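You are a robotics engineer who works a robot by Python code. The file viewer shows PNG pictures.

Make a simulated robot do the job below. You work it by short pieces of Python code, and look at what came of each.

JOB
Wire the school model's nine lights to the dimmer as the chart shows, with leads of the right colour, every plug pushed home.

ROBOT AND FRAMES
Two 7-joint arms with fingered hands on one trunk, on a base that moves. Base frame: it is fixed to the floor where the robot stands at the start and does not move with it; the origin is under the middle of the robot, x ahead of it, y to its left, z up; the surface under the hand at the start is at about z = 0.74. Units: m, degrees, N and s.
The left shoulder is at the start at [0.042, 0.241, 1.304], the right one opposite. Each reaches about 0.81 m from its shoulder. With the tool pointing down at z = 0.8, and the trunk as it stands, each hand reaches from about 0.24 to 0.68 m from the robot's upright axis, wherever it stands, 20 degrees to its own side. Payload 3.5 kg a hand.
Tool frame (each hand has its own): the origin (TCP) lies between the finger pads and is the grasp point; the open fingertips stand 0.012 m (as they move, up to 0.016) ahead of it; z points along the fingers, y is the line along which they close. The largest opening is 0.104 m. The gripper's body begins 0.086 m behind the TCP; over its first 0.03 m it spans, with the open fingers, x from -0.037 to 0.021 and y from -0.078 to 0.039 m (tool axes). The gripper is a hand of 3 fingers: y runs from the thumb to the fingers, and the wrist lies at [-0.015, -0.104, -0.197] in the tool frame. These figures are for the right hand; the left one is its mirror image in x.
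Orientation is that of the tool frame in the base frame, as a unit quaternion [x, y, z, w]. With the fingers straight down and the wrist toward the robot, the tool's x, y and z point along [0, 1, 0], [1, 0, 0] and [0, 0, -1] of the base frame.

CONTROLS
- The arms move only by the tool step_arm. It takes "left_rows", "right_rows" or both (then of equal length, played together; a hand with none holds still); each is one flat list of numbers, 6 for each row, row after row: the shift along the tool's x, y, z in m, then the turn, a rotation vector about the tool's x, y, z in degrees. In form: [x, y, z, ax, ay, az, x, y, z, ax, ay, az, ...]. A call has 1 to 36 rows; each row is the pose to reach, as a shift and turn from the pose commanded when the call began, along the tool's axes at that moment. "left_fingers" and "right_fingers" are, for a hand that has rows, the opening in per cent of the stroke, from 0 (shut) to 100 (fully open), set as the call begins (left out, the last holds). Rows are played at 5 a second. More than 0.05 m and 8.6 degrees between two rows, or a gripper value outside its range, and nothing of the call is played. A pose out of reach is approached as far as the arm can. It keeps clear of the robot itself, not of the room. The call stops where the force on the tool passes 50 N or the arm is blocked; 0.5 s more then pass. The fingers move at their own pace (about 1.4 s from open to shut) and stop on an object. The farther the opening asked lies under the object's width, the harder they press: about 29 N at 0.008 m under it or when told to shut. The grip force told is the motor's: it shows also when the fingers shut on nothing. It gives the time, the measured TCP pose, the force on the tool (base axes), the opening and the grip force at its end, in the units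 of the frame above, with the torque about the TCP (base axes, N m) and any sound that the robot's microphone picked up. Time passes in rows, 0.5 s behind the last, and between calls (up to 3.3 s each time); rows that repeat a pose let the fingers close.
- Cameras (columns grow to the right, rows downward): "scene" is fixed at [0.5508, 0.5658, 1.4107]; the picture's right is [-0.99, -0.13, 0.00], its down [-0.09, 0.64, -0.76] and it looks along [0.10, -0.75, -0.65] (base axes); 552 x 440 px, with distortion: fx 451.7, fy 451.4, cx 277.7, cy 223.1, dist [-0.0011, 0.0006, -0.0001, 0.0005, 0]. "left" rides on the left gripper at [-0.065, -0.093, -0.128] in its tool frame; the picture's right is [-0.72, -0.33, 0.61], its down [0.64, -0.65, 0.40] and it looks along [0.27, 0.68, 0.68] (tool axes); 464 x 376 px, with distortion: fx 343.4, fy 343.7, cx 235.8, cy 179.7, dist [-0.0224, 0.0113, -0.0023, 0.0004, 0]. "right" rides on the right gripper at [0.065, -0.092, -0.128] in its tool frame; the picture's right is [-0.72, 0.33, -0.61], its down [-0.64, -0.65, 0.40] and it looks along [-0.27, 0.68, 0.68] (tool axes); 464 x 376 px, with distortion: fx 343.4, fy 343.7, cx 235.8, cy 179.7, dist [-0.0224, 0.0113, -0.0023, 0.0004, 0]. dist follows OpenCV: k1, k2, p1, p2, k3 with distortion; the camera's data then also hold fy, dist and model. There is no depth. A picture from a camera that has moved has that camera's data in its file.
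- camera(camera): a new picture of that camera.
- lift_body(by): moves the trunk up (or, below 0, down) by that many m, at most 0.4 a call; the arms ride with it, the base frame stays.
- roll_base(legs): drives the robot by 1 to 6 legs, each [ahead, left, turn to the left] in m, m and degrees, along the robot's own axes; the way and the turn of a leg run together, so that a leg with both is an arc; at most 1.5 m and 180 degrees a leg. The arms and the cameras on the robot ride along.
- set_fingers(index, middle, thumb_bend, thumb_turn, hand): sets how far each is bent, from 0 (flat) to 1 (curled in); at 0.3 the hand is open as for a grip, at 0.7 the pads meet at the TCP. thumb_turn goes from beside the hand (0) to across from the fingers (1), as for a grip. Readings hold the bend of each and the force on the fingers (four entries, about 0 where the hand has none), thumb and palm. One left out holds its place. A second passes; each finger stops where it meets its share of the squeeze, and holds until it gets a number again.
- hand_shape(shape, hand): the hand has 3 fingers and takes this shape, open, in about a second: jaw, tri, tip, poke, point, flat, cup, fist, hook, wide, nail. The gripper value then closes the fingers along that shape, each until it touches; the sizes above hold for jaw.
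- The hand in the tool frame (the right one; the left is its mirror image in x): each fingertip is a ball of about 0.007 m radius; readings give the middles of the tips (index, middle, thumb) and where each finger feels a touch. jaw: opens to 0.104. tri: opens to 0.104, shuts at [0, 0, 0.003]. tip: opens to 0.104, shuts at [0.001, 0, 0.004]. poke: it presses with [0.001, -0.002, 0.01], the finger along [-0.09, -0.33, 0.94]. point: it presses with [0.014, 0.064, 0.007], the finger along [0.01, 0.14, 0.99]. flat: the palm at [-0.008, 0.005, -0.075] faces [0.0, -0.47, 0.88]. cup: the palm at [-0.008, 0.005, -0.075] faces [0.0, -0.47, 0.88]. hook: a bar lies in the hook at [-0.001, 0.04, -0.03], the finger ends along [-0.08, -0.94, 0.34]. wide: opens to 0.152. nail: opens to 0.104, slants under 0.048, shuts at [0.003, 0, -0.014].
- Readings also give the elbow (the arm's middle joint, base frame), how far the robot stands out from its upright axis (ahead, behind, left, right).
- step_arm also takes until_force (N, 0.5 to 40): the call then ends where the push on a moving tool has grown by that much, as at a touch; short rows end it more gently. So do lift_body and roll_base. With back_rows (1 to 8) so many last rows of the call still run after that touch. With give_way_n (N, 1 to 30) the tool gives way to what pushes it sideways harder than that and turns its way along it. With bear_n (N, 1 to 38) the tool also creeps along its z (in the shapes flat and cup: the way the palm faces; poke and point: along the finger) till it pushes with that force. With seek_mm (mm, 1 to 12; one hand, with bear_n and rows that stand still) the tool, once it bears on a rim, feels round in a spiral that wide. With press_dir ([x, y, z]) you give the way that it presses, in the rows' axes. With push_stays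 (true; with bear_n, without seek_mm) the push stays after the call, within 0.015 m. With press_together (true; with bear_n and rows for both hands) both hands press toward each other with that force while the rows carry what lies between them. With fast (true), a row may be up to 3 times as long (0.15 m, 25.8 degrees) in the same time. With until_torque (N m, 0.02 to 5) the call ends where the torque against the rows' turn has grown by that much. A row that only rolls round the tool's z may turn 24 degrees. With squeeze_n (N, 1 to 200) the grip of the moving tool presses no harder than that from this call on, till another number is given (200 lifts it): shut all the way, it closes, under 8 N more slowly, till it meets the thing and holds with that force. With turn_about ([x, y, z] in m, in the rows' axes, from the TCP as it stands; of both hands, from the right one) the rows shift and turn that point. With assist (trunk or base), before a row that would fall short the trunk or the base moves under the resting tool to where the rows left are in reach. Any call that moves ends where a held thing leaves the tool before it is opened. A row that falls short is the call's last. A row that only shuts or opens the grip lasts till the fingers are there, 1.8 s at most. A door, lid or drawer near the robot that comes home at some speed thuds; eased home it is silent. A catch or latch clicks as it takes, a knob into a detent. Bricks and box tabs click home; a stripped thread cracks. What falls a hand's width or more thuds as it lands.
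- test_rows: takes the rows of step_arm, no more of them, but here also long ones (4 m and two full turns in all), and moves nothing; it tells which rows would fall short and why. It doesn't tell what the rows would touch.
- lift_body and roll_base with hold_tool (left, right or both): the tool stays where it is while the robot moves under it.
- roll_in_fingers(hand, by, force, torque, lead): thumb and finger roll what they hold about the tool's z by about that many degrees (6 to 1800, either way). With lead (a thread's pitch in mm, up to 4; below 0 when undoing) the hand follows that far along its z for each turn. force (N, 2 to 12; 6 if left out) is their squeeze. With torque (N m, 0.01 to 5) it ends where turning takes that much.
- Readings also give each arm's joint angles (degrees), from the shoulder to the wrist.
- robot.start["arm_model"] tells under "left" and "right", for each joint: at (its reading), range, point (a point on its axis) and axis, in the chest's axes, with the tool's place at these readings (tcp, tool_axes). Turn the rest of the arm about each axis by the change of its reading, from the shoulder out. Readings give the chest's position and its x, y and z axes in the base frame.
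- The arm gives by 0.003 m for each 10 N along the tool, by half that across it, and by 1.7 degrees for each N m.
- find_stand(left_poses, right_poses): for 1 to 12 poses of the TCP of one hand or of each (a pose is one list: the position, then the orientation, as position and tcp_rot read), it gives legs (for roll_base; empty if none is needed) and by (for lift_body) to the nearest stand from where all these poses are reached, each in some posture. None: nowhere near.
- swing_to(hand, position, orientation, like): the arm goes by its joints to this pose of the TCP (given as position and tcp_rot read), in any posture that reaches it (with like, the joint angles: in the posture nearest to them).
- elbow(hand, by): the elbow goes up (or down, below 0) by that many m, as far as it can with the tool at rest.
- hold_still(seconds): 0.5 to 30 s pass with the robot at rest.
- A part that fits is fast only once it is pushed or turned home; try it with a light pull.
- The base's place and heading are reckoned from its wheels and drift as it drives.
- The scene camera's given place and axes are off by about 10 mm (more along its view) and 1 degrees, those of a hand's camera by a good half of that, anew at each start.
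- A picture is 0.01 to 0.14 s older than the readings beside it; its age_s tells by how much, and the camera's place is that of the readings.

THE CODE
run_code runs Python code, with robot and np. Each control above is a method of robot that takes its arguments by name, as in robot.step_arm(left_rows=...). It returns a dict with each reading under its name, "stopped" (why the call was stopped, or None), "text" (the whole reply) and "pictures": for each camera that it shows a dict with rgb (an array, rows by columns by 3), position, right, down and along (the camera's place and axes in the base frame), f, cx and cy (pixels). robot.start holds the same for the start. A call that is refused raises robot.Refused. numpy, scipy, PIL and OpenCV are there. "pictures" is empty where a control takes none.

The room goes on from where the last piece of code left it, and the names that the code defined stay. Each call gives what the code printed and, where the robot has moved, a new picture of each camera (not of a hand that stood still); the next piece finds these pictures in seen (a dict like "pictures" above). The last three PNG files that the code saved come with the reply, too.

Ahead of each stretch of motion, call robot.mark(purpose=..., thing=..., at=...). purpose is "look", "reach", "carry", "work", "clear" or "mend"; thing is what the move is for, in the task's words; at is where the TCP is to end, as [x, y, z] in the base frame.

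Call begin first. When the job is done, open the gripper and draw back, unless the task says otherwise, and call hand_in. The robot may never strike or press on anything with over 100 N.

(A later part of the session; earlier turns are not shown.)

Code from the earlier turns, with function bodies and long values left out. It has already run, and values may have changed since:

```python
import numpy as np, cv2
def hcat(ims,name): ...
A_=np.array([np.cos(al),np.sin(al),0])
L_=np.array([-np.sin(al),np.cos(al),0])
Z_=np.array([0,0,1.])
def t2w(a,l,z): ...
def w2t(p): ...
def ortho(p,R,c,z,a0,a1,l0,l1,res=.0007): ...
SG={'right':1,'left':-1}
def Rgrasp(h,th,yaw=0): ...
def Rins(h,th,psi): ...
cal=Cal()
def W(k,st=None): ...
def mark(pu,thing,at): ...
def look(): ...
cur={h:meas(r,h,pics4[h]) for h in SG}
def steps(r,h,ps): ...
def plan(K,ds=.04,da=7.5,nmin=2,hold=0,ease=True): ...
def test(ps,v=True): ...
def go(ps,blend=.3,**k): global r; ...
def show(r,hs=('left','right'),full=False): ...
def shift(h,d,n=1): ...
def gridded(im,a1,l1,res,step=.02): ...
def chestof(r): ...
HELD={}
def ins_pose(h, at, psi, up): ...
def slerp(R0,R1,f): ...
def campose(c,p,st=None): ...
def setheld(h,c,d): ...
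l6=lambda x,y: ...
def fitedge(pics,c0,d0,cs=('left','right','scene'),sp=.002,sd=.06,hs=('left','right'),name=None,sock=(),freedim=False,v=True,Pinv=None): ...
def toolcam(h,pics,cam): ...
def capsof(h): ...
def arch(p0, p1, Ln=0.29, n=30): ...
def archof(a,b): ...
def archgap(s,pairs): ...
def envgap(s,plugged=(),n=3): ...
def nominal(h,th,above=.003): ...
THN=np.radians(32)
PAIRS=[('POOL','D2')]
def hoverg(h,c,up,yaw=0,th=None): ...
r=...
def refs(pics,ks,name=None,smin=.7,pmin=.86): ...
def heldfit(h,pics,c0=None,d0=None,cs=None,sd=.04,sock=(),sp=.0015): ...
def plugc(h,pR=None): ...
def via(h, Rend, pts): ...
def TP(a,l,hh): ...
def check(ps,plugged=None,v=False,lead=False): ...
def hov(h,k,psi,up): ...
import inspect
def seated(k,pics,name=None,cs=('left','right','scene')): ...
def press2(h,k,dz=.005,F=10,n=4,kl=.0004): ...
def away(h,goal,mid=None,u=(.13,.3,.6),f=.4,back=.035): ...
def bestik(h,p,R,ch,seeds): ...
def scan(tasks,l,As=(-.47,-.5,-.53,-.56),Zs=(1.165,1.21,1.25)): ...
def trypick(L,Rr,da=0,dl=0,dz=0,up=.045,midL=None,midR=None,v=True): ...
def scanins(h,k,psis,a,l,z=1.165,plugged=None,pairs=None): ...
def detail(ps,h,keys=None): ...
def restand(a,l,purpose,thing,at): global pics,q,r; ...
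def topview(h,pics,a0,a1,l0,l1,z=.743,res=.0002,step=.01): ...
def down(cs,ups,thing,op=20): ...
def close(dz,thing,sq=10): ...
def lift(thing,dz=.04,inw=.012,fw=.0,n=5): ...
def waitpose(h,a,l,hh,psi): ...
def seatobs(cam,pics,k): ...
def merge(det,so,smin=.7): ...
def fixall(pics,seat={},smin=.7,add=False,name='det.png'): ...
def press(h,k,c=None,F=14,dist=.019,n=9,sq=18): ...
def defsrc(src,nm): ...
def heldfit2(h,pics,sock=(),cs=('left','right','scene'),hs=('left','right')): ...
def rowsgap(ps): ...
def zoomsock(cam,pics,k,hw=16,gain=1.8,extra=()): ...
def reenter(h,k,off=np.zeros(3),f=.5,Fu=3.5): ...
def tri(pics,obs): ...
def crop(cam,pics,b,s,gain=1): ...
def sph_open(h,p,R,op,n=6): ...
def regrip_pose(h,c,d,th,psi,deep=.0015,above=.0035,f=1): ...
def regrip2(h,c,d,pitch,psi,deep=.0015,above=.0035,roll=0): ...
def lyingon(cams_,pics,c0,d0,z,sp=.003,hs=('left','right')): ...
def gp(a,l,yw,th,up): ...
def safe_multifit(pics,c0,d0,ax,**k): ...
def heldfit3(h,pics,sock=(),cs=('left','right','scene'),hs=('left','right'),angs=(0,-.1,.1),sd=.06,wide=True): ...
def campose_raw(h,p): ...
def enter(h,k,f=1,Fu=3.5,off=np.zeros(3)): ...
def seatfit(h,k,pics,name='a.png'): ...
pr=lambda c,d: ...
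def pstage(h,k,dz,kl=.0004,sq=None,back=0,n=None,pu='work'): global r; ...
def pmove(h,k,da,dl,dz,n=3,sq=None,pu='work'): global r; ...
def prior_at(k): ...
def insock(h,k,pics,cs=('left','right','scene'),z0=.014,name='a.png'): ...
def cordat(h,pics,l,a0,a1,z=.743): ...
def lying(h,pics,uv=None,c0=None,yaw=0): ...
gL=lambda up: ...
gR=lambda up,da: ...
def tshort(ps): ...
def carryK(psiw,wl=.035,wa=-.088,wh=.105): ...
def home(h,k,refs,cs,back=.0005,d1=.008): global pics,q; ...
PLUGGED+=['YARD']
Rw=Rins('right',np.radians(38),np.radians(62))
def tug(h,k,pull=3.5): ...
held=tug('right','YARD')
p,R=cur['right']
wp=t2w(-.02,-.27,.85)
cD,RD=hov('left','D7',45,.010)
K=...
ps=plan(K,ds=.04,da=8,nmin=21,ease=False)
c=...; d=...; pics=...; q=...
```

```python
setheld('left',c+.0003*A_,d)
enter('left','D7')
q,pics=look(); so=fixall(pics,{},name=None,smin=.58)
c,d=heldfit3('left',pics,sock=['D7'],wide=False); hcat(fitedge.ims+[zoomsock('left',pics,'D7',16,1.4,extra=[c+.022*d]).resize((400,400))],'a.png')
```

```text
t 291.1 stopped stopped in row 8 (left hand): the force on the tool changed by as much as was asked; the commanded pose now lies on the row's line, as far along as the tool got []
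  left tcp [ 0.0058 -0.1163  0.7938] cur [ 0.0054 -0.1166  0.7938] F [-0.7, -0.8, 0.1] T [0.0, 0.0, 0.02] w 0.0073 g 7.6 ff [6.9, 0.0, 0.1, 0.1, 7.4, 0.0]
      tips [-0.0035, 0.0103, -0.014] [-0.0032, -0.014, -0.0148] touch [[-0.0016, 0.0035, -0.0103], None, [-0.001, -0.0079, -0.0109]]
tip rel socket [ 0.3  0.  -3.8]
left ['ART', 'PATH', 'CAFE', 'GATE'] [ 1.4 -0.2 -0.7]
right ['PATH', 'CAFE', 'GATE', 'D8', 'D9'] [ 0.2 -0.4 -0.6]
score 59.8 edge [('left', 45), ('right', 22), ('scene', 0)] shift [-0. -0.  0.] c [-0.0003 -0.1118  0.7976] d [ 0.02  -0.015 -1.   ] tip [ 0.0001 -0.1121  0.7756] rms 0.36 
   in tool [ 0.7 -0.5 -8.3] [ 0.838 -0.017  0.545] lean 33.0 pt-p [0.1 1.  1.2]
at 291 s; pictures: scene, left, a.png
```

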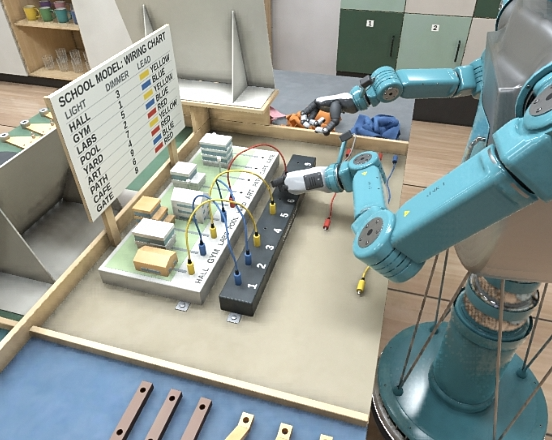

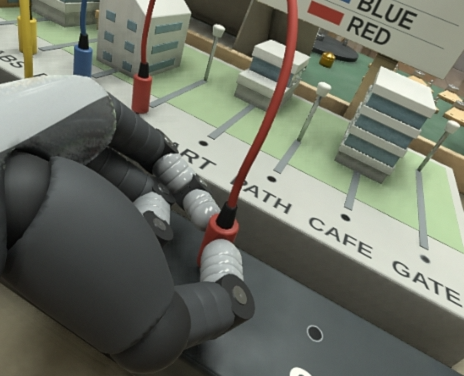

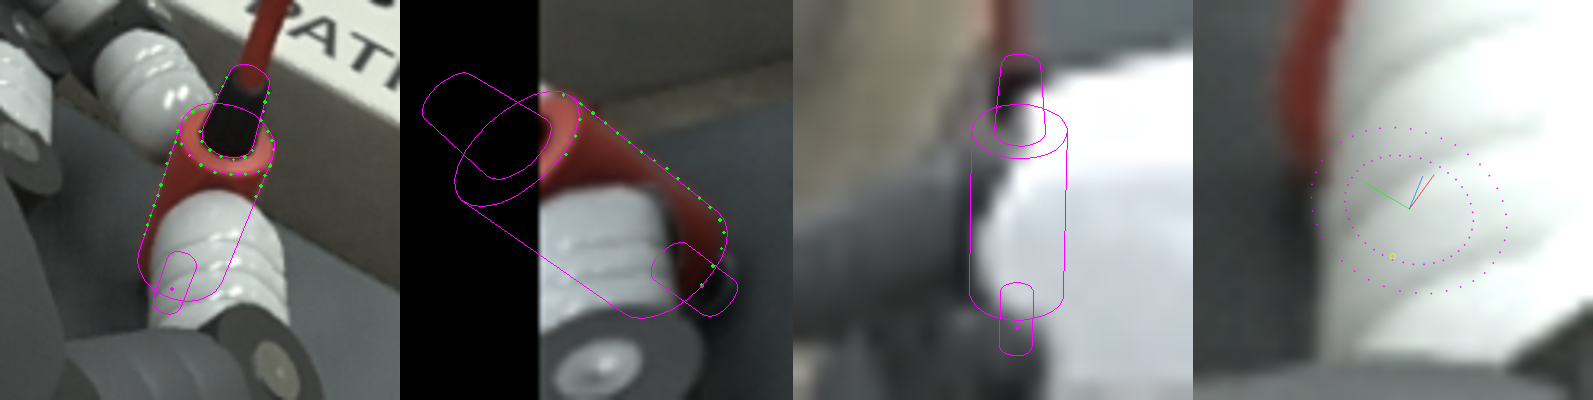

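```python
ok,c,d=home('left','D7',{},('left','right'),back=.0003)
```

```text
stage None False F [-0.4 -0.3  4.6] tcp [ 0.0043 -0.1171  0.7875] g 14.5 [12.5, 0.0] [[-0.0069, 0.0038, -0.0098], None, [-0.0022, -0.0073, -0.01]]
left ['ART', 'CAFE', 'GATE'] [0.1 1.2 0.2]
right ['PATH', 'CAFE', 'GATE', 'D8', 'D9'] [-0.  -0.4 -0.4]
score 27.9 edge [('left', 21), ('right', 21)] shift [-0. -0.  0.] c [ 0.     -0.113   0.7958] d [-0.006  0.031 -1.   ] tip [-0.0001 -0.1123  0.7738] rms 0.75 
    proud mm 4.4 off [ 0.  -0.9]
  stage None True F [ 1.8  0.9 10.3] tcp [ 0.0054 -0.1159  0.7833] g 19.2 [19.0, 0.0] [[-0.0008, 0.0037, -0.0095], None, [-0.0032, -0.0088, -0.0079]]
left ['ART', 'PATH', 'CAFE', 'GATE'] [0.1 0.1 0.4]
right ['PATH', 'CAFE', 'GATE', 'D8', 'D9'] [ 0.1 -0.5 -0.5]
score 75.8 edge [('left', 52), ('right', 33)] shift [ 0.  0. -0.] c [-0.     -0.1127  0.7919] d [-0.003  0.03  -1.   ] tip [-0.0001 -0.112   0.7699] rms 0.47 
    proud mm 0.5 off [-0.  -0.6]
at 293 s; pictures: scene, left, a.png
```

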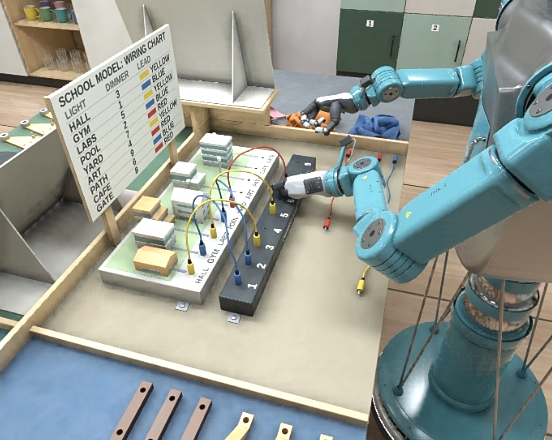

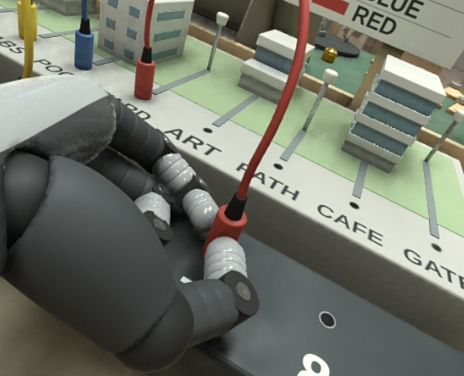

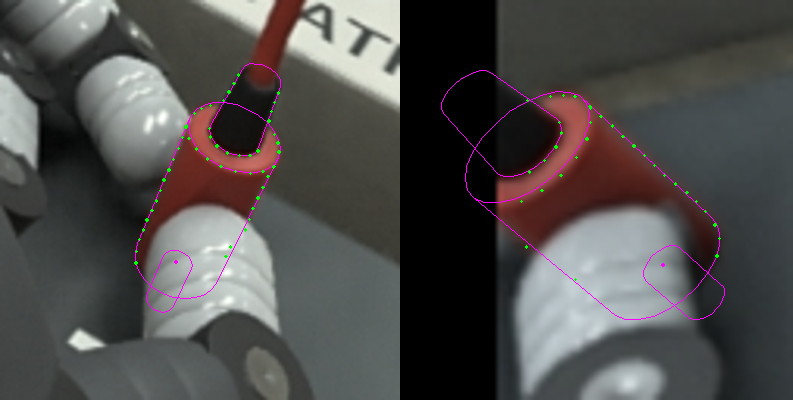

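```python
held=tug('left','D7'); print(held)
PLUGGED+=['D7']; PAIRS.append(('YARD','D7')); cal.used=list(PLUGGED)
cw=w2t(chestof(r)[0]); print(cw)
def sh_(g,da,dl): return (g[0]-da*A_-dl*L_,g[1])
for (ca,cl) in[(-.52,.08),(-.53,.06),(-.51,.06),(-.53,.10),(-.51,.04)]:
    da,dl=ca-cw[0],cl-cw[1]
    G=sh_(hoverg('left',W('Y3L'),.05),da,dl)
    ps=plan({'left':away('left',G,mid=t2w(-.095,-.04,.83),f=.35)},ds=.05,da=8.5); L=ps['left'][1::2]+[G]
    Rr=[cur['right']]*len(L)
    L+=[sh_(hoverg('left',W('Y3L'),-.003),da,dl),sh_(hoverg('left',W('Y3L'),.02),da,dl)]; Rr+=[cur['right']]*2
    GR=sh_(hoverg('right',t2w(-.222,.018,0),.05),da,dl)
    for u in(.25,.5,.75,1):
        L.append(sh_(hoverg('left',W('Y3L')+.212*u*L_,.02),da,dl)); Rr.append((cur['right'][0]+(GR[0]-cur['right'][0])*u,slerp(cur['right'][1],GR[1],u)))
    L.append(L[-1]); Rr.append((GR[0]-.053*Z_,GR[1]))
    print((ca,cl),len(L),tshort({'left':L,'right':Rr}))
```

```text
tug F [-0.7 -0.5 -3. ]  []
True
[-0.465  -0.0347  1.1645]
(-0.52, 0.08) 19 ['every row is in reach']
(-0.53, 0.06) 19 ['every row is in reach']
(-0.51, 0.06) 19 ['every row is in reach']
(-0.53, 0.1) 19 ['every row is in reach']
(-0.51, 0.04) 19 ['every row is in reach']
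at 295 s; pictures: scene, left
```

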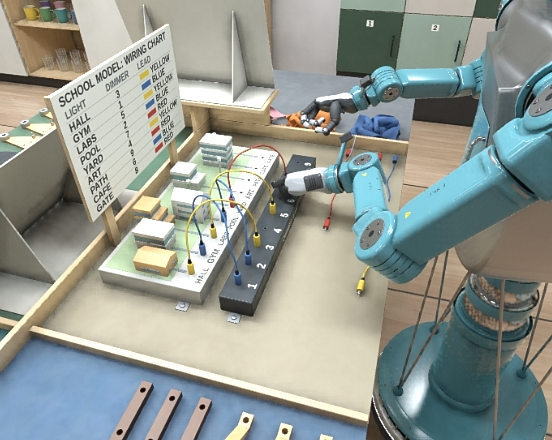

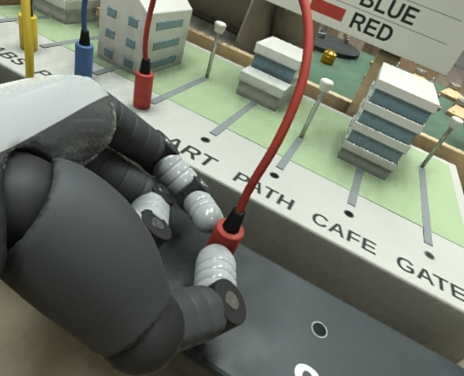

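```python
def emu(ca,cl):
    da,dl=ca-cw[0],cl-cw[1]
    G=sh_(hoverg('left',W('Y3L'),.05),da,dl)
    ps=plan({'left':away('left',G,mid=t2w(-.095,-.04,.83),f=.35)},ds=.05,da=8.5); L=ps['left'][1::2]+[G]
    Rr=[cur['right']]*len(L)
    L+=[sh_(hoverg('left',W('Y3L'),-.003),da,dl),sh_(hoverg('left',W('Y3L'),.02),da,dl)]; Rr+=[cur['right']]*2
    GR=sh_(hoverg('right',t2w(-.222,.018,0),.05),da,dl)
    for u in(.25,.5,.75,1):
        L.append(sh_(hoverg('left',W('Y3L')+.212*u*L_,.02),da,dl)); Rr.append((cur['right'][0]+(GR[0]-cur['right'][0])*u,slerp(cur['right'][1],GR[1],u)))
    L.append(L[-1]); Rr.append((GR[0]-.053*Z_,GR[1]))
    n0=len(L)
    eL=sh_(ins_pose('left',W('D4'),3,.02),da,dl); eR=sh_(ins_pose('right',W('ART'),77,.01),da,dl)
    mL=sh_(ins_pose('left',TP(-.11,.13,.03),15,0),da,dl); mR=sh_(ins_pose('right',TP(.0,-.2,.03),70,0),da,dl)
    a,b=L[-1],Rr[-1]
    for u in(.25,.5,.75,1): L.append((a[0]+(mL[0]-a[0])*u+.02*Z_*(u<1),slerp(a[1],mL[1],u))); Rr.append((b[0]+(mR[0]-b[0])*u+.02*Z_*(u<1),slerp(b[1],mR[1],u)))
    L+=[mL,mL]; Rr+=[eR,(eR[0]-.026*Z_,eR[1])]
    L+=[eL,(eL[0]-.036*Z_,eL[1])]; Rr+=[Rr[-1]]*2
    print((ca,cl),n0,len(L),tshort({'left':L,'right':Rr}))
for h in SG: HELD[h]=nominal(h,THN); HELD[h]['c'][2]-=.001
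for st in[(-.51,.0),(-.5,.0),(-.51,.02),(-.5,.03),(-.52,-.02)]: emu(*st)
scanins('right','ART',(60,68,75,82,90),-.51,.0); scanins('left','D4',(-8,-3,3,8,14),-.51,0)
```

```text
(-0.51, 0.0) 19 27 ['every row is in reach']
(-0.5, 0.0) 19 27 ['every row is in reach']
(-0.51, 0.02) 19 27 ['every row is in reach']
(-0.5, 0.03) 19 27 ['every row is in reach']
(-0.52, -0.02) 19 27 ['every row is in reach']
right ART 60 margin 31 [ 37.   8. -34.  69.   2. -26.  91.] [(0.004, 'box1'), (0.005, 'D7'), (0.026, 'box0'), (0.035, 'box7')] [(-0.012, 'YARD'), (0.063, 'LABS')]
right ART 68 margin 38 [ 44.  15. -44.  65.  22. -20.  82.] [(0.004, 'box1'), (0.009, 'D7'), (0.027, 'box0'), (0.031, 'box7')] [(-0.001, 'YARD'), (0.071, 'LABS')]
right ART 75 margin 44 [ 53.  21. -62.  61.  45. -11.  74.] [(0.004, 'box1'), (0.017, 'D7'), (0.028, 'box0'), (0.029, 'box7')] [(0.004, 'YARD'), (0.077, 'LABS')]
right ART 82 margin 44 [  73.   22. -103.   54.   60.    8.   90.] [(0.004, 'box1'), (0.028, 'D7'), (0.029, 'box7'), (0.03, 'box0')] [(0.003, 'YARD'), (0.081, 'LABS')]
right ART 90 margin 32 [  77.   17. -115.   42.   36.   21.  121.] [(0.004, 'box1'), (0.028, 'box7'), (0.032, 'box0'), (0.035, 'box8')] [(0.009, 'YARD'), (0.084, 'LABS')]
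left D4 -8 margin 3 [ 35. -20. -41.  55. -62. -92. 164.] [(0.004, 'box0'), (0.009, 'D5'), (0.014, 'D3'), (0.042, 'box12')] [(0.014, 'LABS'), (0.022, 'HALL')]
left D4 -3 margin 6 [ 32. -17. -41.  62. -62. -88. 159.] [(0.004, 'box0'), (0.011, 'D3'), (0.011, 'D5'), (0.042, 'box12')] [(0.018, 'HALL'), (0.018, 'LABS')]
left D4 3 margin 10 [ 28. -13. -42.  69. -62. -84. 154.] [(0.004, 'box0'), (0.006, 'D3'), (0.013, 'D5'), (0.042, 'box12')] [(0.013, 'HALL'), (0.023, 'LABS')]
left D4 8 margin 12 [ 26. -11. -42.  74. -60. -79. 151.] [(0.002, 'D3'), (0.004, 'box0'), (0.014, 'D5'), (0.042, 'box12')] [(0.009, 'HALL'), (0.026, 'LABS')]
left D4 14 margin 16 [ 24.  -7. -42.  79. -58. -74. 146.] [(-0.003, 'D3'), (0.004, 'box0'), (0.017, 'D5'), (0.042, 'box12')] [(0.005, 'HALL'), (0.028, 'LABS')]
at 295 s; pictures: scene
```

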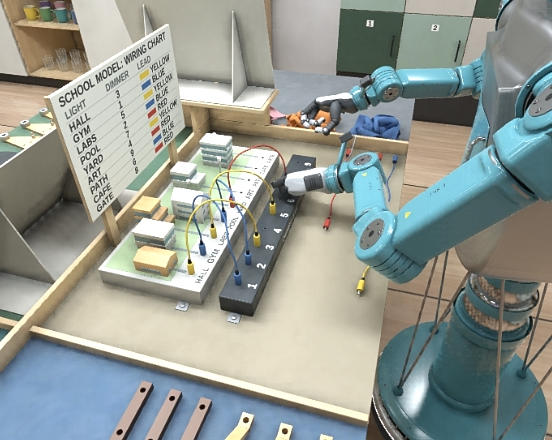

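```python
da,dl=-.51-cw[0],-.012-cw[1]
G=sh_(hoverg('left',W('Y3L'),.05),da,dl)
ps=plan({'left':away('left',G,mid=t2w(-.1,-.02,.83),f=.35)},ds=.04,da=8); check(ps)
if test(ps):
    mark('reach','yellow lead',G[0]); go(ps,left_fingers=19); show(r,('left',))
    x,y,hd=r['robot x, y, heading']; b=w2t(np.array([x,y,0]))
    restand(b[0]+da,b[1]+dl,'reach','yellow lead',hoverg('left',W('Y3L'),.05)[0]); show(r,full=True); print(w2t(chestof(r)[0]))
    cL,yL,iL=lying('left',pics,c0=W('Y3L')); print(w2t(cL),np.degrees(yL),w2t(W('Y3L')))
    so=fixall(pics,{'right':['D7']},add=True); insock('left','D7',pics,cs=('right','scene'),name=None); hcat([iL]+fitedge.ims,'a.png')
```

```text
25 rows; hand gap 0.123 joint margin 14.8
    left env [((-0.001, 0), 'D7'), ((0.009, 0), 'box0'), ((0.034, 8), 'D5')] arch [((0.01, 5), 'YARD'), ((0.029, 9), 'LABS')]
25 rows: every row is in reach
t 301.8 stopped None []
  left tcp [-0.1793  0.1219  0.7922] cur [-0.1795  0.1211  0.7905] F [0.0, 1.0, 0.2] T [0.02, 0.02, 0.0] w 0.0193 g 0.1 ff [0.0, 0.0, 0.1, 0.1, 0.0, 0.1]
      tips [-0.0025, 0.0166, -0.0124] [-0.0022, -0.0177, -0.0159] touch None
None [0.122, -0.1406, -7.8]
t 302.9 stopped None []
  left tcp [-0.2232  0.1431  0.7927] cur [-0.2232  0.1431  0.7927] F [0.8, -0.7, -0.2] T [0.03, 0.02, -0.03] w 0.0193 g 0.1 ff [0.0, 0.0, 0.0, 0.0, 0.0, 0.0]
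      tips [-0.0025, 0.0166, -0.0124] [-0.0022, -0.0177, -0.0159] touch None
      q [13.2, 13.9, -56.0, 127.4, -40.2, -113.3, 26.9] elbow [-0.453  0.278  0.867]
  right tcp [-0.0653 -0.2486  0.8478] cur [-0.0653 -0.2486  0.8478] F [-0.8, -0.2, -0.6] T [0.02, -0.01, 0.01] w 0.0203 g 0.1 ff [0.0, 0.0, 0.1, 0.1, 0.0, 0.0]
      tips [0.0015, 0.0182, -0.0134] [0.0015, -0.0177, -0.0158] touch None
      q [2.9, 47.9, -13.7, 120.2, 25.1, -36.4, 86.4] elbow [-0.487 -0.472  0.951]
[-0.5091 -0.0111  1.1649]
edge [('left', 57)] shift [-0.2 -0.1  0.2] c [-0.223   0.1362  0.7468] d [0.061 0.998 0.001] tip [-0.2217  0.1582  0.7468] rms 0.54 
[-0.2229  0.1364  0.7466] -3.475881983897109 [-0.2247  0.1366  0.7466]
right D7 off [2.2 0.9] d [-0.02   0.06  -0.998]
T [ 0.6878 -0.2073 -0.1363] [('right', array([-0.15,  0.18]), array([0., 0.])), ('right', array([-0.14, -0.33]), array([0.25, 0.45]))]
right ['PATH', 'CAFE', 'GATE', 'D8', 'D9', 'D7'] [-0.2  0.   0.8]
score 95.0 edge [('right', 62), ('scene', 42)] shift [ 0.  0. -0.] c [ 0.0002 -0.1127  0.7921] d [-0.025  0.056 -0.998] tip [-0.0004 -0.1115  0.7702] rms 0.45 
    proud mm 0.8 off [ 0.2 -0.7]
at 303 s; pictures: scene, right, left, det.png, a.png
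```

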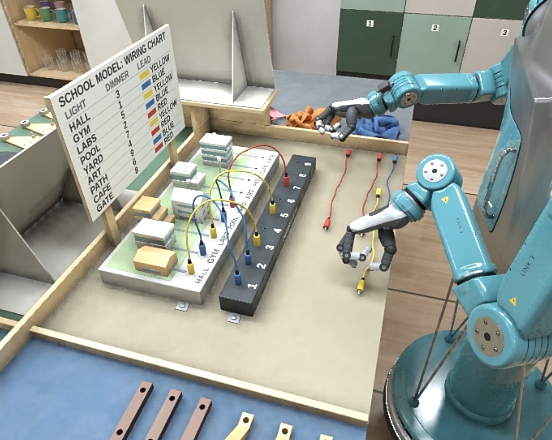

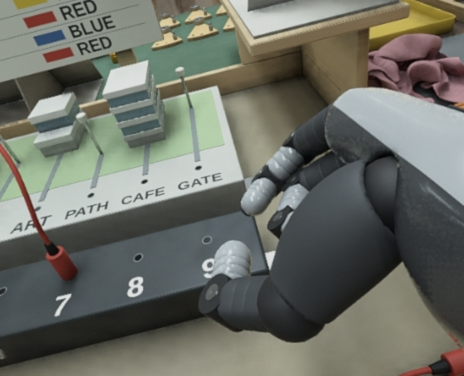

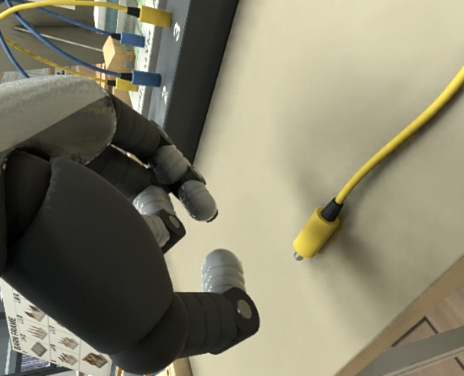

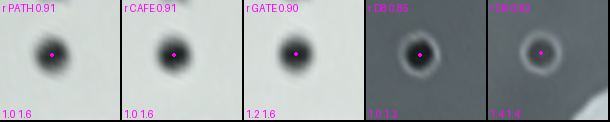

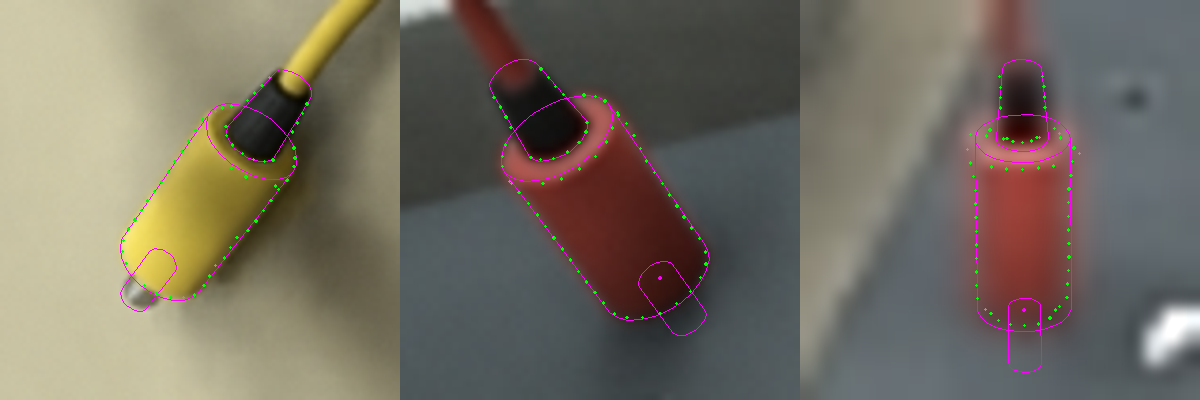

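```python
down({'left':(cL-.001*L_,yL)},{'left':-.0035},'yellow lead',op=19)
Fz=r['left_ft_force'][2]
if Fz<8: close({'left':float(np.clip((3.5-Fz)/2000,0,.002))},'grip yellow plug')
q,pics=look()
gridded(ortho(pics['scene'],*campose('scene',pics['scene']),.743,-.29,-.09,-.42,.2,.0005),-.09,.2,.0005,.02).save('a.png')
```

```text
8 rows: every row is in reach
t 304.8 stopped None []
  left tcp [-0.2222  0.1409  0.7379] cur [-0.2238  0.1412  0.7363] F [-0.3, 1.1, 4.9] T [-0.05, -0.07, 0.02] w 0.0198 g 0.2 ff [4.3, 0.1, 0.0, 0.0, 0.4, 0.0]
      tips [-0.0033, 0.0174, -0.014] [-0.0022, -0.0177, -0.0159] touch [[-0.0056, 0.0118, -0.0069], None, [-0.0084, -0.0122, -0.0085]]
t 306.1 stopped None []
  left tcp [-0.2218  0.1404  0.7376] cur [-0.2238  0.1412  0.7363] F [2.2, 0.6, 4.1] T [-0.04, 0.0, 0.02] w 0.01 g 9.7 ff [10.6, 0.0, 0.0, 0.0, 6.2, 0.0]
      tips [-0.004, 0.011, -0.0153] [-0.0038, -0.0121, -0.0164] touch [[-0.0044, 0.0064, -0.0087], None, [-0.0016, -0.0071, -0.0134]]
at 306 s; pictures: scene, left, a.png
```

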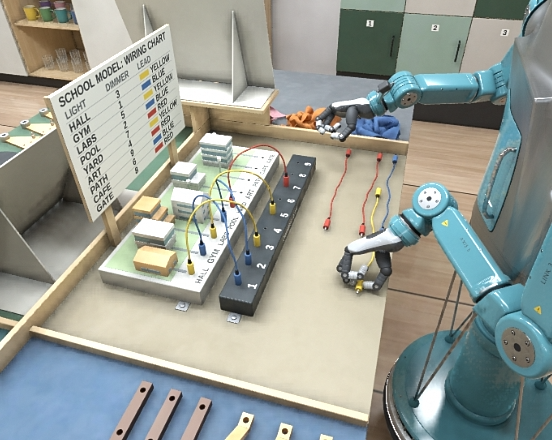

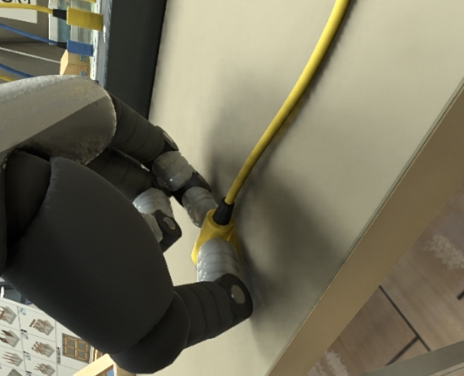

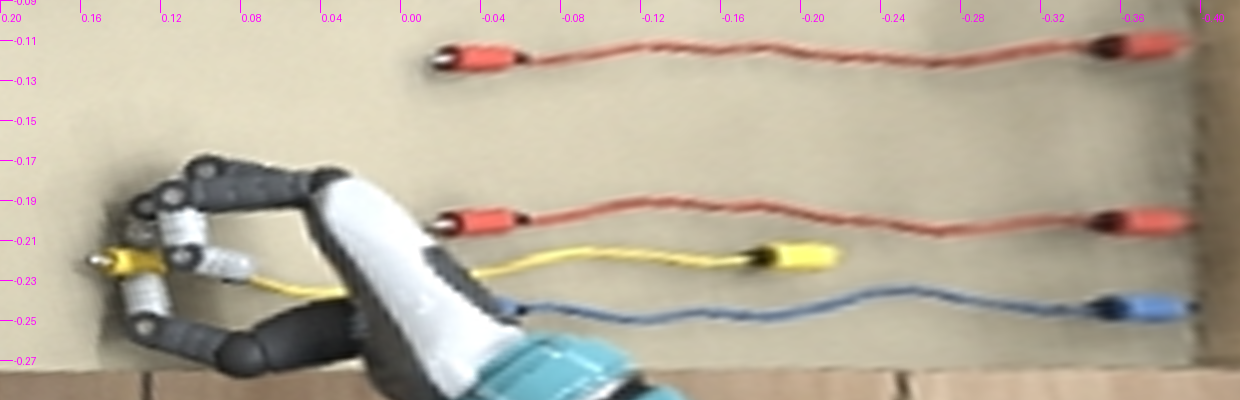

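```python
HELD['left']=nominal('left',THN,.004); HELD['left']['c'][2]-=.001
p,R=cur['left']; GR=hoverg('right',t2w(-.222,.018,0),.05); pr_,Rr_=cur['right']
K={'left':[(.1,p+.012*Z_+.004*L_,R),(1,p+.016*Z_+.216*L_,Rgrasp('left',THN,0))],
   'right':[(.5,t2w(-.15,-.16,.835),slerp(Rr_,GR[1],.6)),(1,*GR)]}
ps=plan(K,ds=.03,da=8); check(ps,v=True)
if test(ps):
    mark('carry','draw yellow lead out from between the others',ps['left'][-1][0]); go(ps); show(r,full=True)
    q,pics=look()
```

```text
17 rows; hand gap [0.276 0.263 0.249 0.231 0.212 0.191 0.17  0.149 0.132 0.116 0.102 0.09  0.081 0.075 0.071 0.065 0.059] joint margin 0.7
    left env [((0.004, 0), 'box12'), ((0.038, 16), 'box11'), ((0.13, 4), 'box0')] arch [((0.173, 10), 'GYM'), ((0.174, 6), 'POOL')]
    right env [((0.053, 16), 'box12'), ((0.075, 0), 'box0'), ((0.117, 0), 'box10')] arch [((0.117, 8), 'YARD'), ((0.152, 12), 'LABS')]
    boot spread [0.412 0.403 0.393 0.383 0.371 0.359 0.348 0.337 0.329 0.321 0.313 0.306 0.3   0.295 0.291 0.289 0.287]
17 rows: every row is in reach
t 311.0 stopped None []
  left tcp [-0.2228  0.3574  0.7528] cur [-0.2235  0.3573  0.7525] F [0.2, -0.8, -1.3] T [0.01, 0.0, -0.03] w 0.008 g 4.3 ff [3.7, 0.0, 0.0, 0.0, 3.9, 0.0]
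      tips [-0.0026, 0.0089, -0.0137] [-0.0031, -0.0126, -0.0144] touch [[-0.0034, 0.0049, -0.0133], None, [-0.0032, -0.0063, -0.0141]]
      q [-11.5, 48.0, -21.6, 132.2, -15.6, -80.9, 36.4] elbow [-0.542  0.445  0.958]
  right tcp [-0.2219  0.0119  0.7893] cur [-0.222   0.0113  0.7897] F [-1.0, -0.1, -0.3] T [0.01, 0.0, -0.05] w 0.0203 g 0.0 ff [0.0, 0.0, 0.1, 0.1, 0.0, 0.0]
      tips [0.0015, 0.0182, -0.0134] [0.0015, -0.0177, -0.0158] touch None
      q [79.2, -16.3, -114.7, 93.4, 46.2, -115.7, 104.0] elbow [-0.231 -0.143  1.052]
at 311 s; pictures: scene, right, left
```

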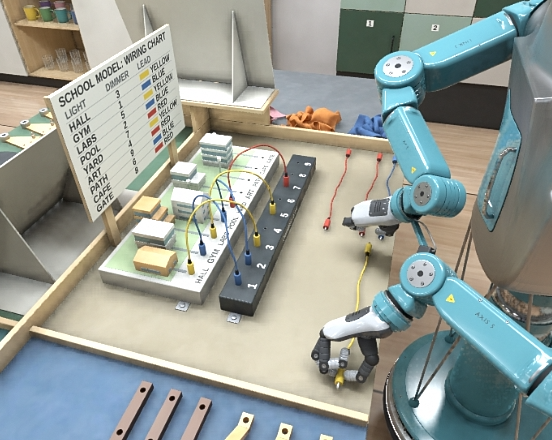

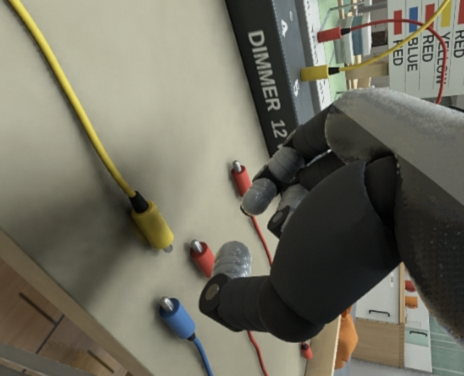

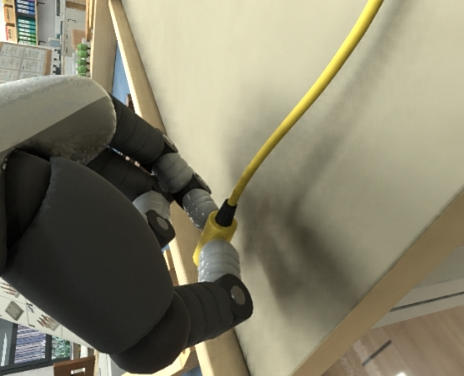

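```python
cR,yR,iR=lying('right',pics,uv=(153,227)); print(w2t(cR),np.degrees(yR))
down({'right':(cR+.001*L_,yR)},{'right':-.0033},'yellow lead',op=19)
Fz=r['right_ft_force'][2]
if Fz<8:
    close({'right':float(np.clip((3.5-Fz)/2000,0,.002))},'grip yellow plug')
    q,pics=look(); HELD['right']=nominal('right',THN,.004); HELD['right']['c'][2]-=.001
    c2,d2=heldfit3('right',pics,cs=('right',),wide=False); hcat([iR]+fitedge.ims,'a.png')
```

```text
edge [('right', 58)] shift [ 0. -0. -0.] c [-0.2242  0.0229  0.7465] d [ 0.02  -1.    -0.002] tip [-0.2238  0.0009  0.7465] rms 0.62 
[-0.2242  0.023   0.7466] 1.1657220264181534
7 rows: every row is in reach
t 312.9 stopped None []
  right tcp [-0.2241  0.0172  0.7379] cur [-0.2241  0.0171  0.7365] F [-0.8, 1.0, 2.2] T [0.03, -0.03, 0.02] w 0.0206 g 0.1 ff [1.4, 0.0, 0.0, 0.1, 1.1, 0.0]
      tips [0.0021, 0.0173, -0.0143] [0.0015, -0.0177, -0.0158] touch [[0.0059, 0.013, -0.0076], None, [0.0077, -0.0131, -0.0087]]
t 314.2 stopped None []
  right tcp [-0.2236  0.016   0.7372] cur [-0.2241  0.0171  0.7359] F [-0.2, -0.2, 5.8] T [0.07, -0.04, -0.01] w 0.011 g 9.9 ff [11.3, 0.0, 0.0, 0.2, 7.3, 0.0]
      tips [0.0031, 0.0106, -0.0146] [0.0021, -0.0125, -0.0162] touch [[0.0032, 0.0065, -0.009], None, [0.002, -0.0081, -0.0111]]
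score 34.2 edge [('right', 39)] shift [-0.  0.  0.] c [-0.2253  0.0258  0.7461] d [ 0.02  -0.999 -0.036] tip [-0.2249  0.0038  0.7453] rms 0.44 
   in tool [  1.9  -1.  -13.3] [-0.828 -0.     0.56 ] lean 34.1 pt-p [0. 0. 0.]
at 314 s; pictures: scene, right, a.png
```

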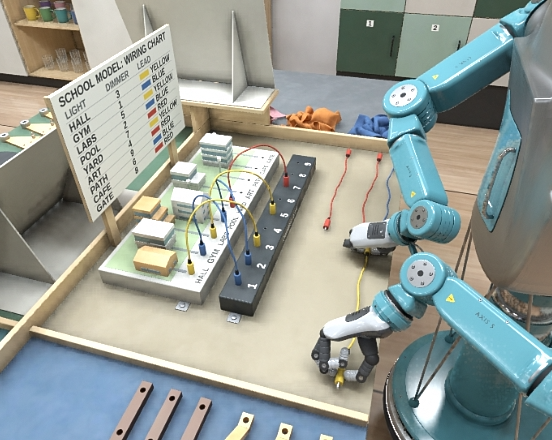

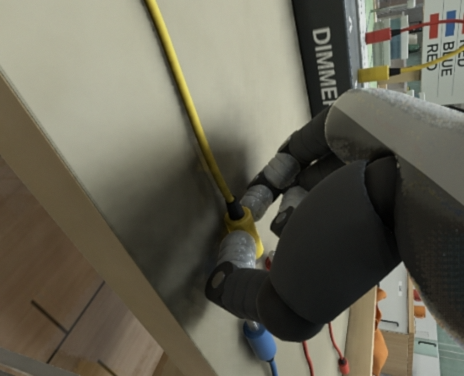

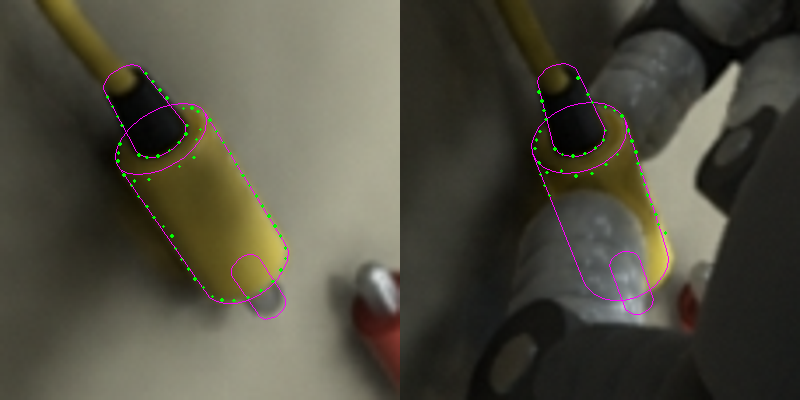

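```python
cR,RR=hov('right','ART',87,.010); cL,RL=hov('left','D4',-1,.022)
c0L=plugc('left',cur['left']); c0R=plugc('right',cur['right'])
K={'right':via('right',RR,[(.09,c0R+.03*Z_-.003*L_,0),(.33,TP(-.15,-.085,.04),.4),(.56,TP(-.03,-.185,.085),.85),(.72,TP(.065,-.175,.085),1),(.88,TP(.097,-.095,.06),1),(1,cR,1)]),
   'left':via('left',RL,[(.09,c0L+.016*Z_-.012*L_,0),(.33,TP(-.165,.185,.035),.4),(.56,TP(-.11,.025,.09),.85),(.72,TP(-.075,-.002,.10),1),(.88,TP(-.04,.052,.085),1),(1,cL,1)])}
ps=plan(K,ds=.045,da=8); check(ps,v=True); print(tshort(ps))
```

```text
36 rows; hand gap [0.049 0.048 0.046 0.043 0.04  0.04  0.041 0.043 0.045 0.047 0.05  0.053 0.057 0.063 0.069 0.076 0.083 0.091 0.1   0.107 0.109 0.115 0.124 0.133 0.138 0.138
 0.136 0.132 0.125 0.115 0.104 0.094 0.085 0.076 0.069 0.063] joint margin 0.0
    right env [((0.004, 0), 'box12'), ((0.02, 31), 'box7'), ((0.023, 27), 'box8')] arch [((0.018, 35), 'YARD'), ((0.08, 35), 'LABS')]
    left env [((0.017, 35), 'D5'), ((0.018, 0), 'box12'), ((0.018, 35), 'D3')] arch [((0.014, 35), 'HALL'), ((0.016, 35), 'LABS')]
    boot spread [0.28  0.279 0.277 0.274 0.271 0.268 0.264 0.26  0.255 0.25  0.244 0.239 0.233 0.229 0.225 0.222 0.219 0.216 0.215 0.213 0.211 0.212 0.216 0.221 0.224 0.225
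 0.223 0.218 0.211 0.201 0.19  0.18  0.171 0.162 0.155 0.149]
['every row is in reach']
at 314 s; pictures: scene
```

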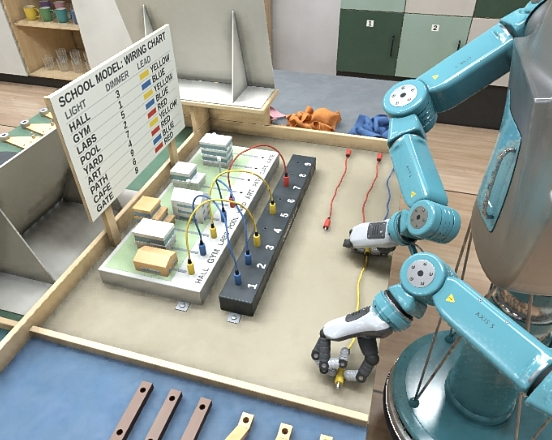

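```python
print({h:steps(None,h,ps[h]) for h in ps})
if all(a<.05 and b<8.6 for a,b in (steps(None,h,ps[h]) for h in ps)):
    mark('carry','yellow lead to ART and dimmer 4',ps['right'][-1][0]); go(ps); show(r,full=True)
    q,pics=look(); cal.lying=[k for k in cal.lying if not k.startswith('Y3')]; cal.used=list(PLUGGED)+['ART','D4']
    so=fixall(pics,{'right':['YARD','POOL'],'left':['D5','YARD','POOL']},add=False)
    hcat([o['im'] for c in so for o in so[c].values() if o],'a.png')
```

```text
{'right': (np.float64(0.028347561239262107), np.float64(6.237502445213612)), 'left': (np.float64(0.03270690922041062), np.float64(8.351507929150479))}
t 322.6 stopped None []
  left tcp [0.0061 0.0572 0.8155] cur [0.0072 0.0572 0.8158] F [0.4, 0.4, -0.3] T [0.02, 0.01, 0.02] w 0.0089 g 4.5 ff [4.0, 0.0, 0.0, 0.1, 3.9, 0.0]
      tips [-0.005, 0.0106, -0.0141] [-0.0019, -0.0125, -0.0149] touch [[-0.0038, 0.0053, -0.0122], None, [-0.0031, -0.0079, -0.014]]
      q [45.7, -1.5, -67.6, 74.2, -31.7, -105.2, 165.4] elbow [-0.302  0.194  0.924]
  right tcp [ 0.0971 -0.0481  0.8033] cur [ 0.0981 -0.0482  0.8037] F [-0.4, 0.2, -0.9] T [0.02, -0.01, 0.0] w 0.0084 g 3.9 ff [3.4, 0.0, 0.0, 0.1, 3.3, 0.0]
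      tips [0.0036, 0.0096, -0.0141] [0.0024, -0.0126, -0.0152] touch [[0.0033, 0.0056, -0.0134], None, [0.0025, -0.0067, -0.0142]]
      q [79.8, 19.3, -113.3, 52.1, 48.9, 12.4, 108.4] elbow [-0.222 -0.328  1.053]
right YARD off [-1.7  1.7] d [-0.013 -0.06  -0.998]
right POOL off [-2.5  0.2] d [ 0.019  0.011 -1.   ]
left YARD off [-3.4  0.1] d [-0.018 -0.053 -0.998]
left POOL off [-4.5 -1.3] d [ 0.006  0.021 -1.   ]
left ['YARD', 'POOL'] [ 0.7 -0.6  2.4]
right ['YARD', 'POOL'] [ 0.5 -2.4  0.9]
at 323 s; pictures: scene, right, left, a.png
```

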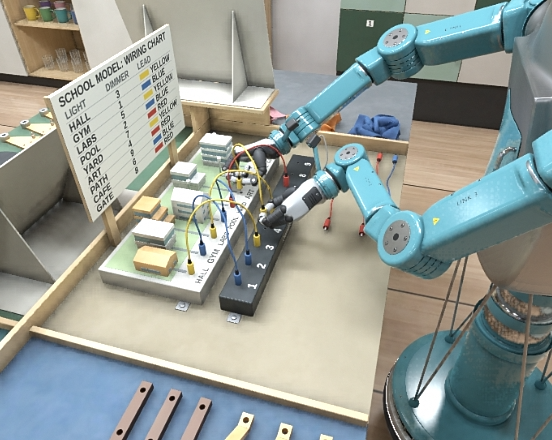

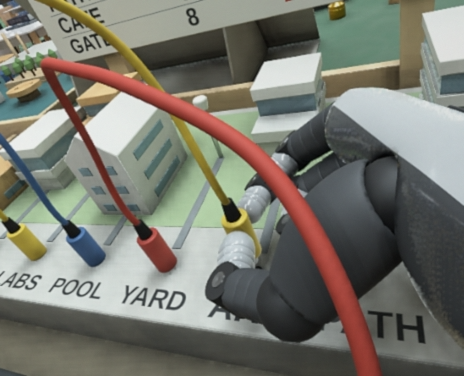

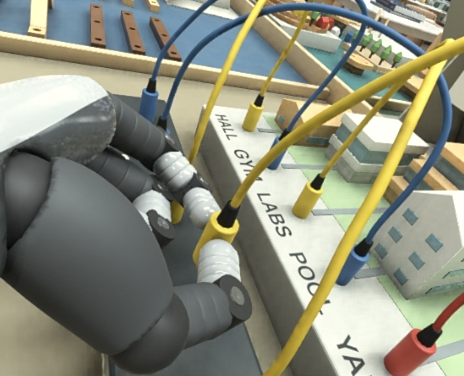

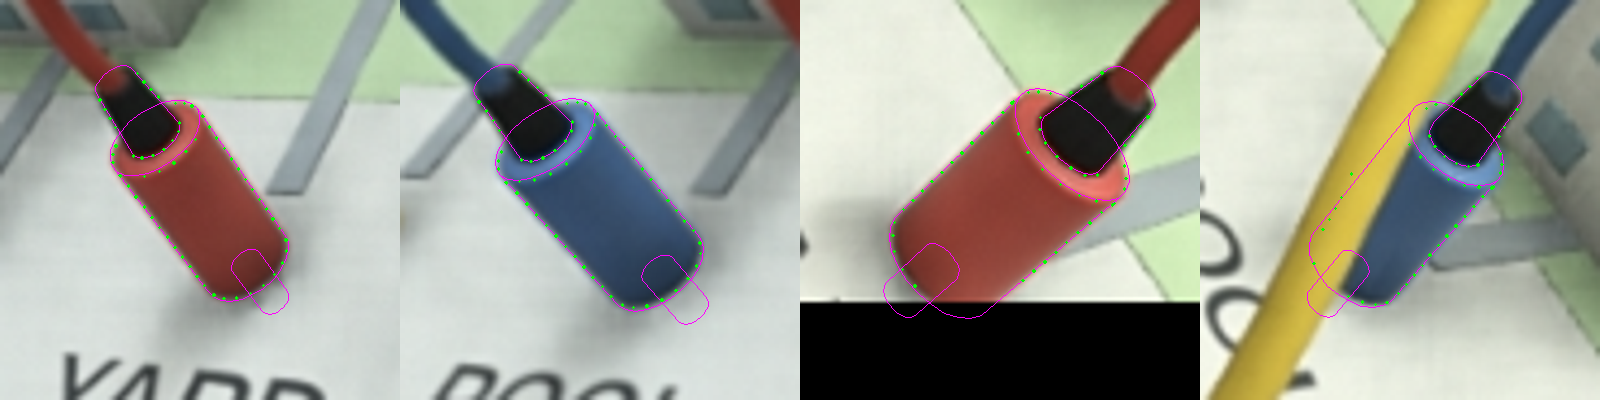

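```python
TILT={'YARD':(0.0001,.0008),'D7':(.0002,-.0007),'GYM':(.0004,-.0004),'POOL':(-.0003,-.0002),'D1':(.0003,0)}
src=inspect.getsource(seatobs).replace("    off=w2t(c)-w2t(W(k));","    t_=TILT.get(k,(0,0)); c=c-t_[0]*A_-t_[1]*L_\n    off=w2t(c)-w2t(W(k));")
defsrc(src,'<seatobs2>')
for cam in pics: pics[cam].pop('fix',None)
so=fixall(pics,{'right':['YARD','POOL','LABS'],'left':['LABS','YARD','HALL','D1']},add=True,name=None)
c2,d2=heldfit3('right',pics,sock=['ART']); im1=list(fitedge.ims); print(w2t(W('ART')))
heldfit3('right',pics,sock=['ART'],cs=('right',),wide=False)
hcat(im1+[crop('scene',pics,(225,160,265,200),10)],'a.png')
```

```text
right YARD off [-1.8  0.9] d [-0.013 -0.06  -0.998]
right POOL off [-2.2  0.4] d [ 0.019  0.011 -1.   ]
right LABS off [-1.7  1.3] d [-0.011  0.001 -1.   ]
left LABS off [-3.4 -0.5] d [-0.011  0.005 -1.   ]
left YARD off [-3.5 -0.7] d [-0.018 -0.053 -0.998]
left HALL off [-2.8  0.8] d [-0.015  0.024 -1.   ]
left D1 off [ 0.9 -1. ] d [-0.044  0.128 -0.991]
T [ 0.6859 -0.2074 -0.1347] [('left', array([-0.53, -0.62]), array([1.99, 0.7 ])), ('right', array([ 0.57, -0.04]), array([0.2 , 0.28]))]
left ['LABS', 'YARD', 'HALL', 'D1'] [0.5 0.3 0.6]
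right ['YARD', 'POOL', 'LABS'] [ 0.1 -0.3  0. ]
score 62.3 edge [('right', 38), ('scene', 33)] shift [-0. -0. -0.] c [ 0.0988 -0.0549  0.8056] d [ 0.014 -0.021 -1.   ] tip [ 0.0991 -0.0554  0.7836] rms 0.43 
   in tool [-2.1 -0.8 -7. ] [-0.857  0.016  0.515] lean 31.0 pt-p [-0.2  0.1 -0.3]
[ 0.0969 -0.0557  0.7788]
score 35.7 edge [('right', 38)] shift [ 0. -0. -0.] c [ 0.0978 -0.0556  0.8067] d [ 0.009 -0.021 -1.   ] tip [ 0.098  -0.056   0.7847] rms 0.33 
   in tool [-1.6 -1.8 -8.1] [-0.857  0.011  0.515] lean 31.0 pt-p [-0.2  0.1 -0.3]
at 323 s; pictures: a.png
```

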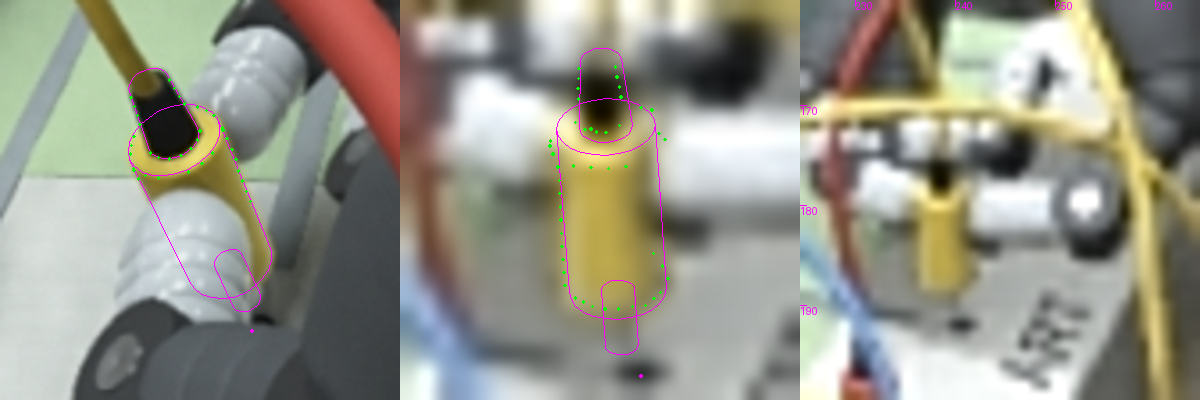

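```python
cal.views[-2]['obs'].pop('D1',None)
setheld('right',c2-.0004*A_,d2)
enter('right','ART')
REF={'right':['YARD','POOL','LABS'],'left':['LABS','YARD','HALL']}
q,pics=look(); so=fixall(pics,REF,name=None)
c2,d2=heldfit3('right',pics,sock=['ART'],wide=False); hcat(fitedge.ims,'a.png')
```

```text
t 324.5 stopped None []
  right tcp [ 0.0995 -0.0493  0.7938] cur [ 0.0984 -0.0487  0.793 ] F [-0.4, -0.7, 2.7] T [-0.04, -0.01, 0.01] w 0.0086 g 8.1 ff [4.6, 0.0, 0.0, 0.0, 4.6, 0.0]
      tips [0.0036, 0.0096, -0.0141] [0.0037, -0.013, -0.0152] touch [[0.0037, 0.0056, -0.0122], None, [0.0028, -0.0083, -0.012]]
tip rel socket [-0.  0. -6.]
right YARD off [-0.1  1.6] d [-0.01  -0.057 -0.998]
right POOL off [-0.5  0.8] d [ 0.022  0.014 -1.   ]
right LABS off [-0.1  1.4] d [-0.01   0.004 -1.   ]
left LABS off [-0.9 -0.5] d [-0.012  0.005 -1.   ]
left YARD off [-1.  -0.6] d [-0.019 -0.055 -0.998]
left HALL off [-0.2  0.4] d [-0.013  0.025 -1.   ]
left ['LABS', 'YARD', 'HALL'] [ 1.   0.5 -0.1]
right ['YARD', 'POOL', 'LABS'] [-0.1 -1.3  0.1]
score 49.2 edge [('right', 31), ('scene', 31)] shift [-0.  -0.   0.1] c [ 0.0988 -0.0561  0.7946] d [-0.038 -0.004 -0.999] tip [ 0.098  -0.0562  0.7726] rms 0.73 
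   in tool [-2.4  0.8 -7.2] [-0.86  -0.022  0.509] lean 30.6 pt-p [-0.6  0.1 -1.2]
at 324 s; pictures: scene, right, a.png
```

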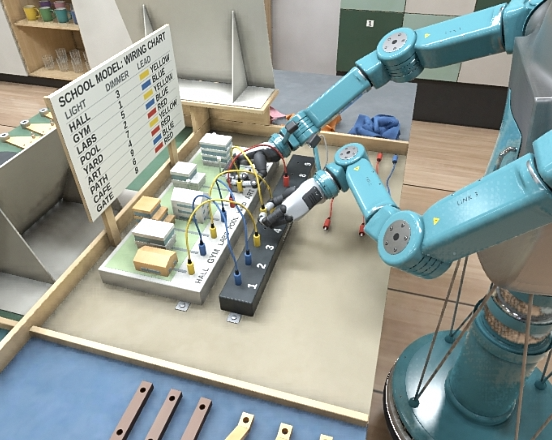

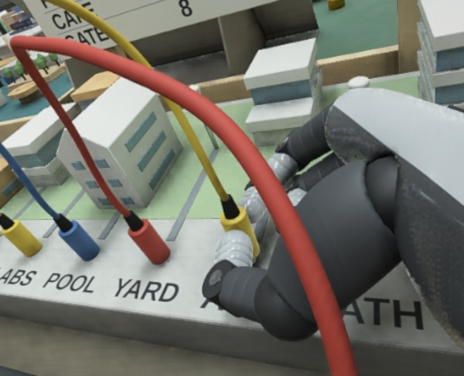

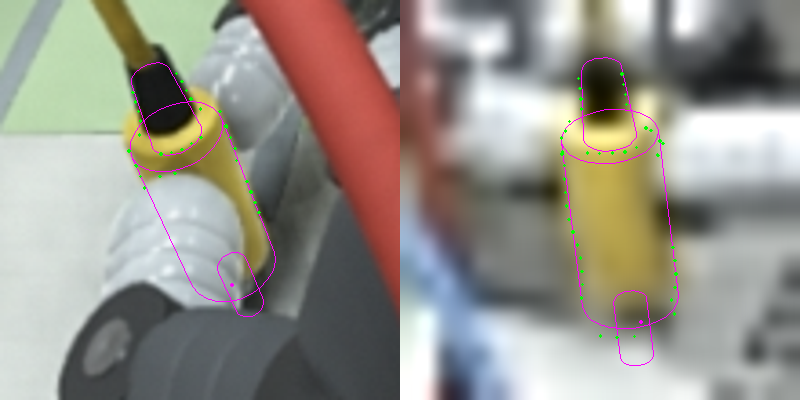

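```python
c2,d2=insock('right','ART',pics,cs=('right','scene'),z0=.018)
```

```text
score 70.4 edge [('right', 43), ('scene', 35)] shift [ 0.  0. -0.] c [ 0.0985 -0.0563  0.7982] d [-0.061  0.002 -0.998] tip [ 0.0972 -0.0562  0.7762] rms 0.43 
    proud mm 6.6 off [ 1.6 -0.6]
at 324 s; pictures: a.png
```

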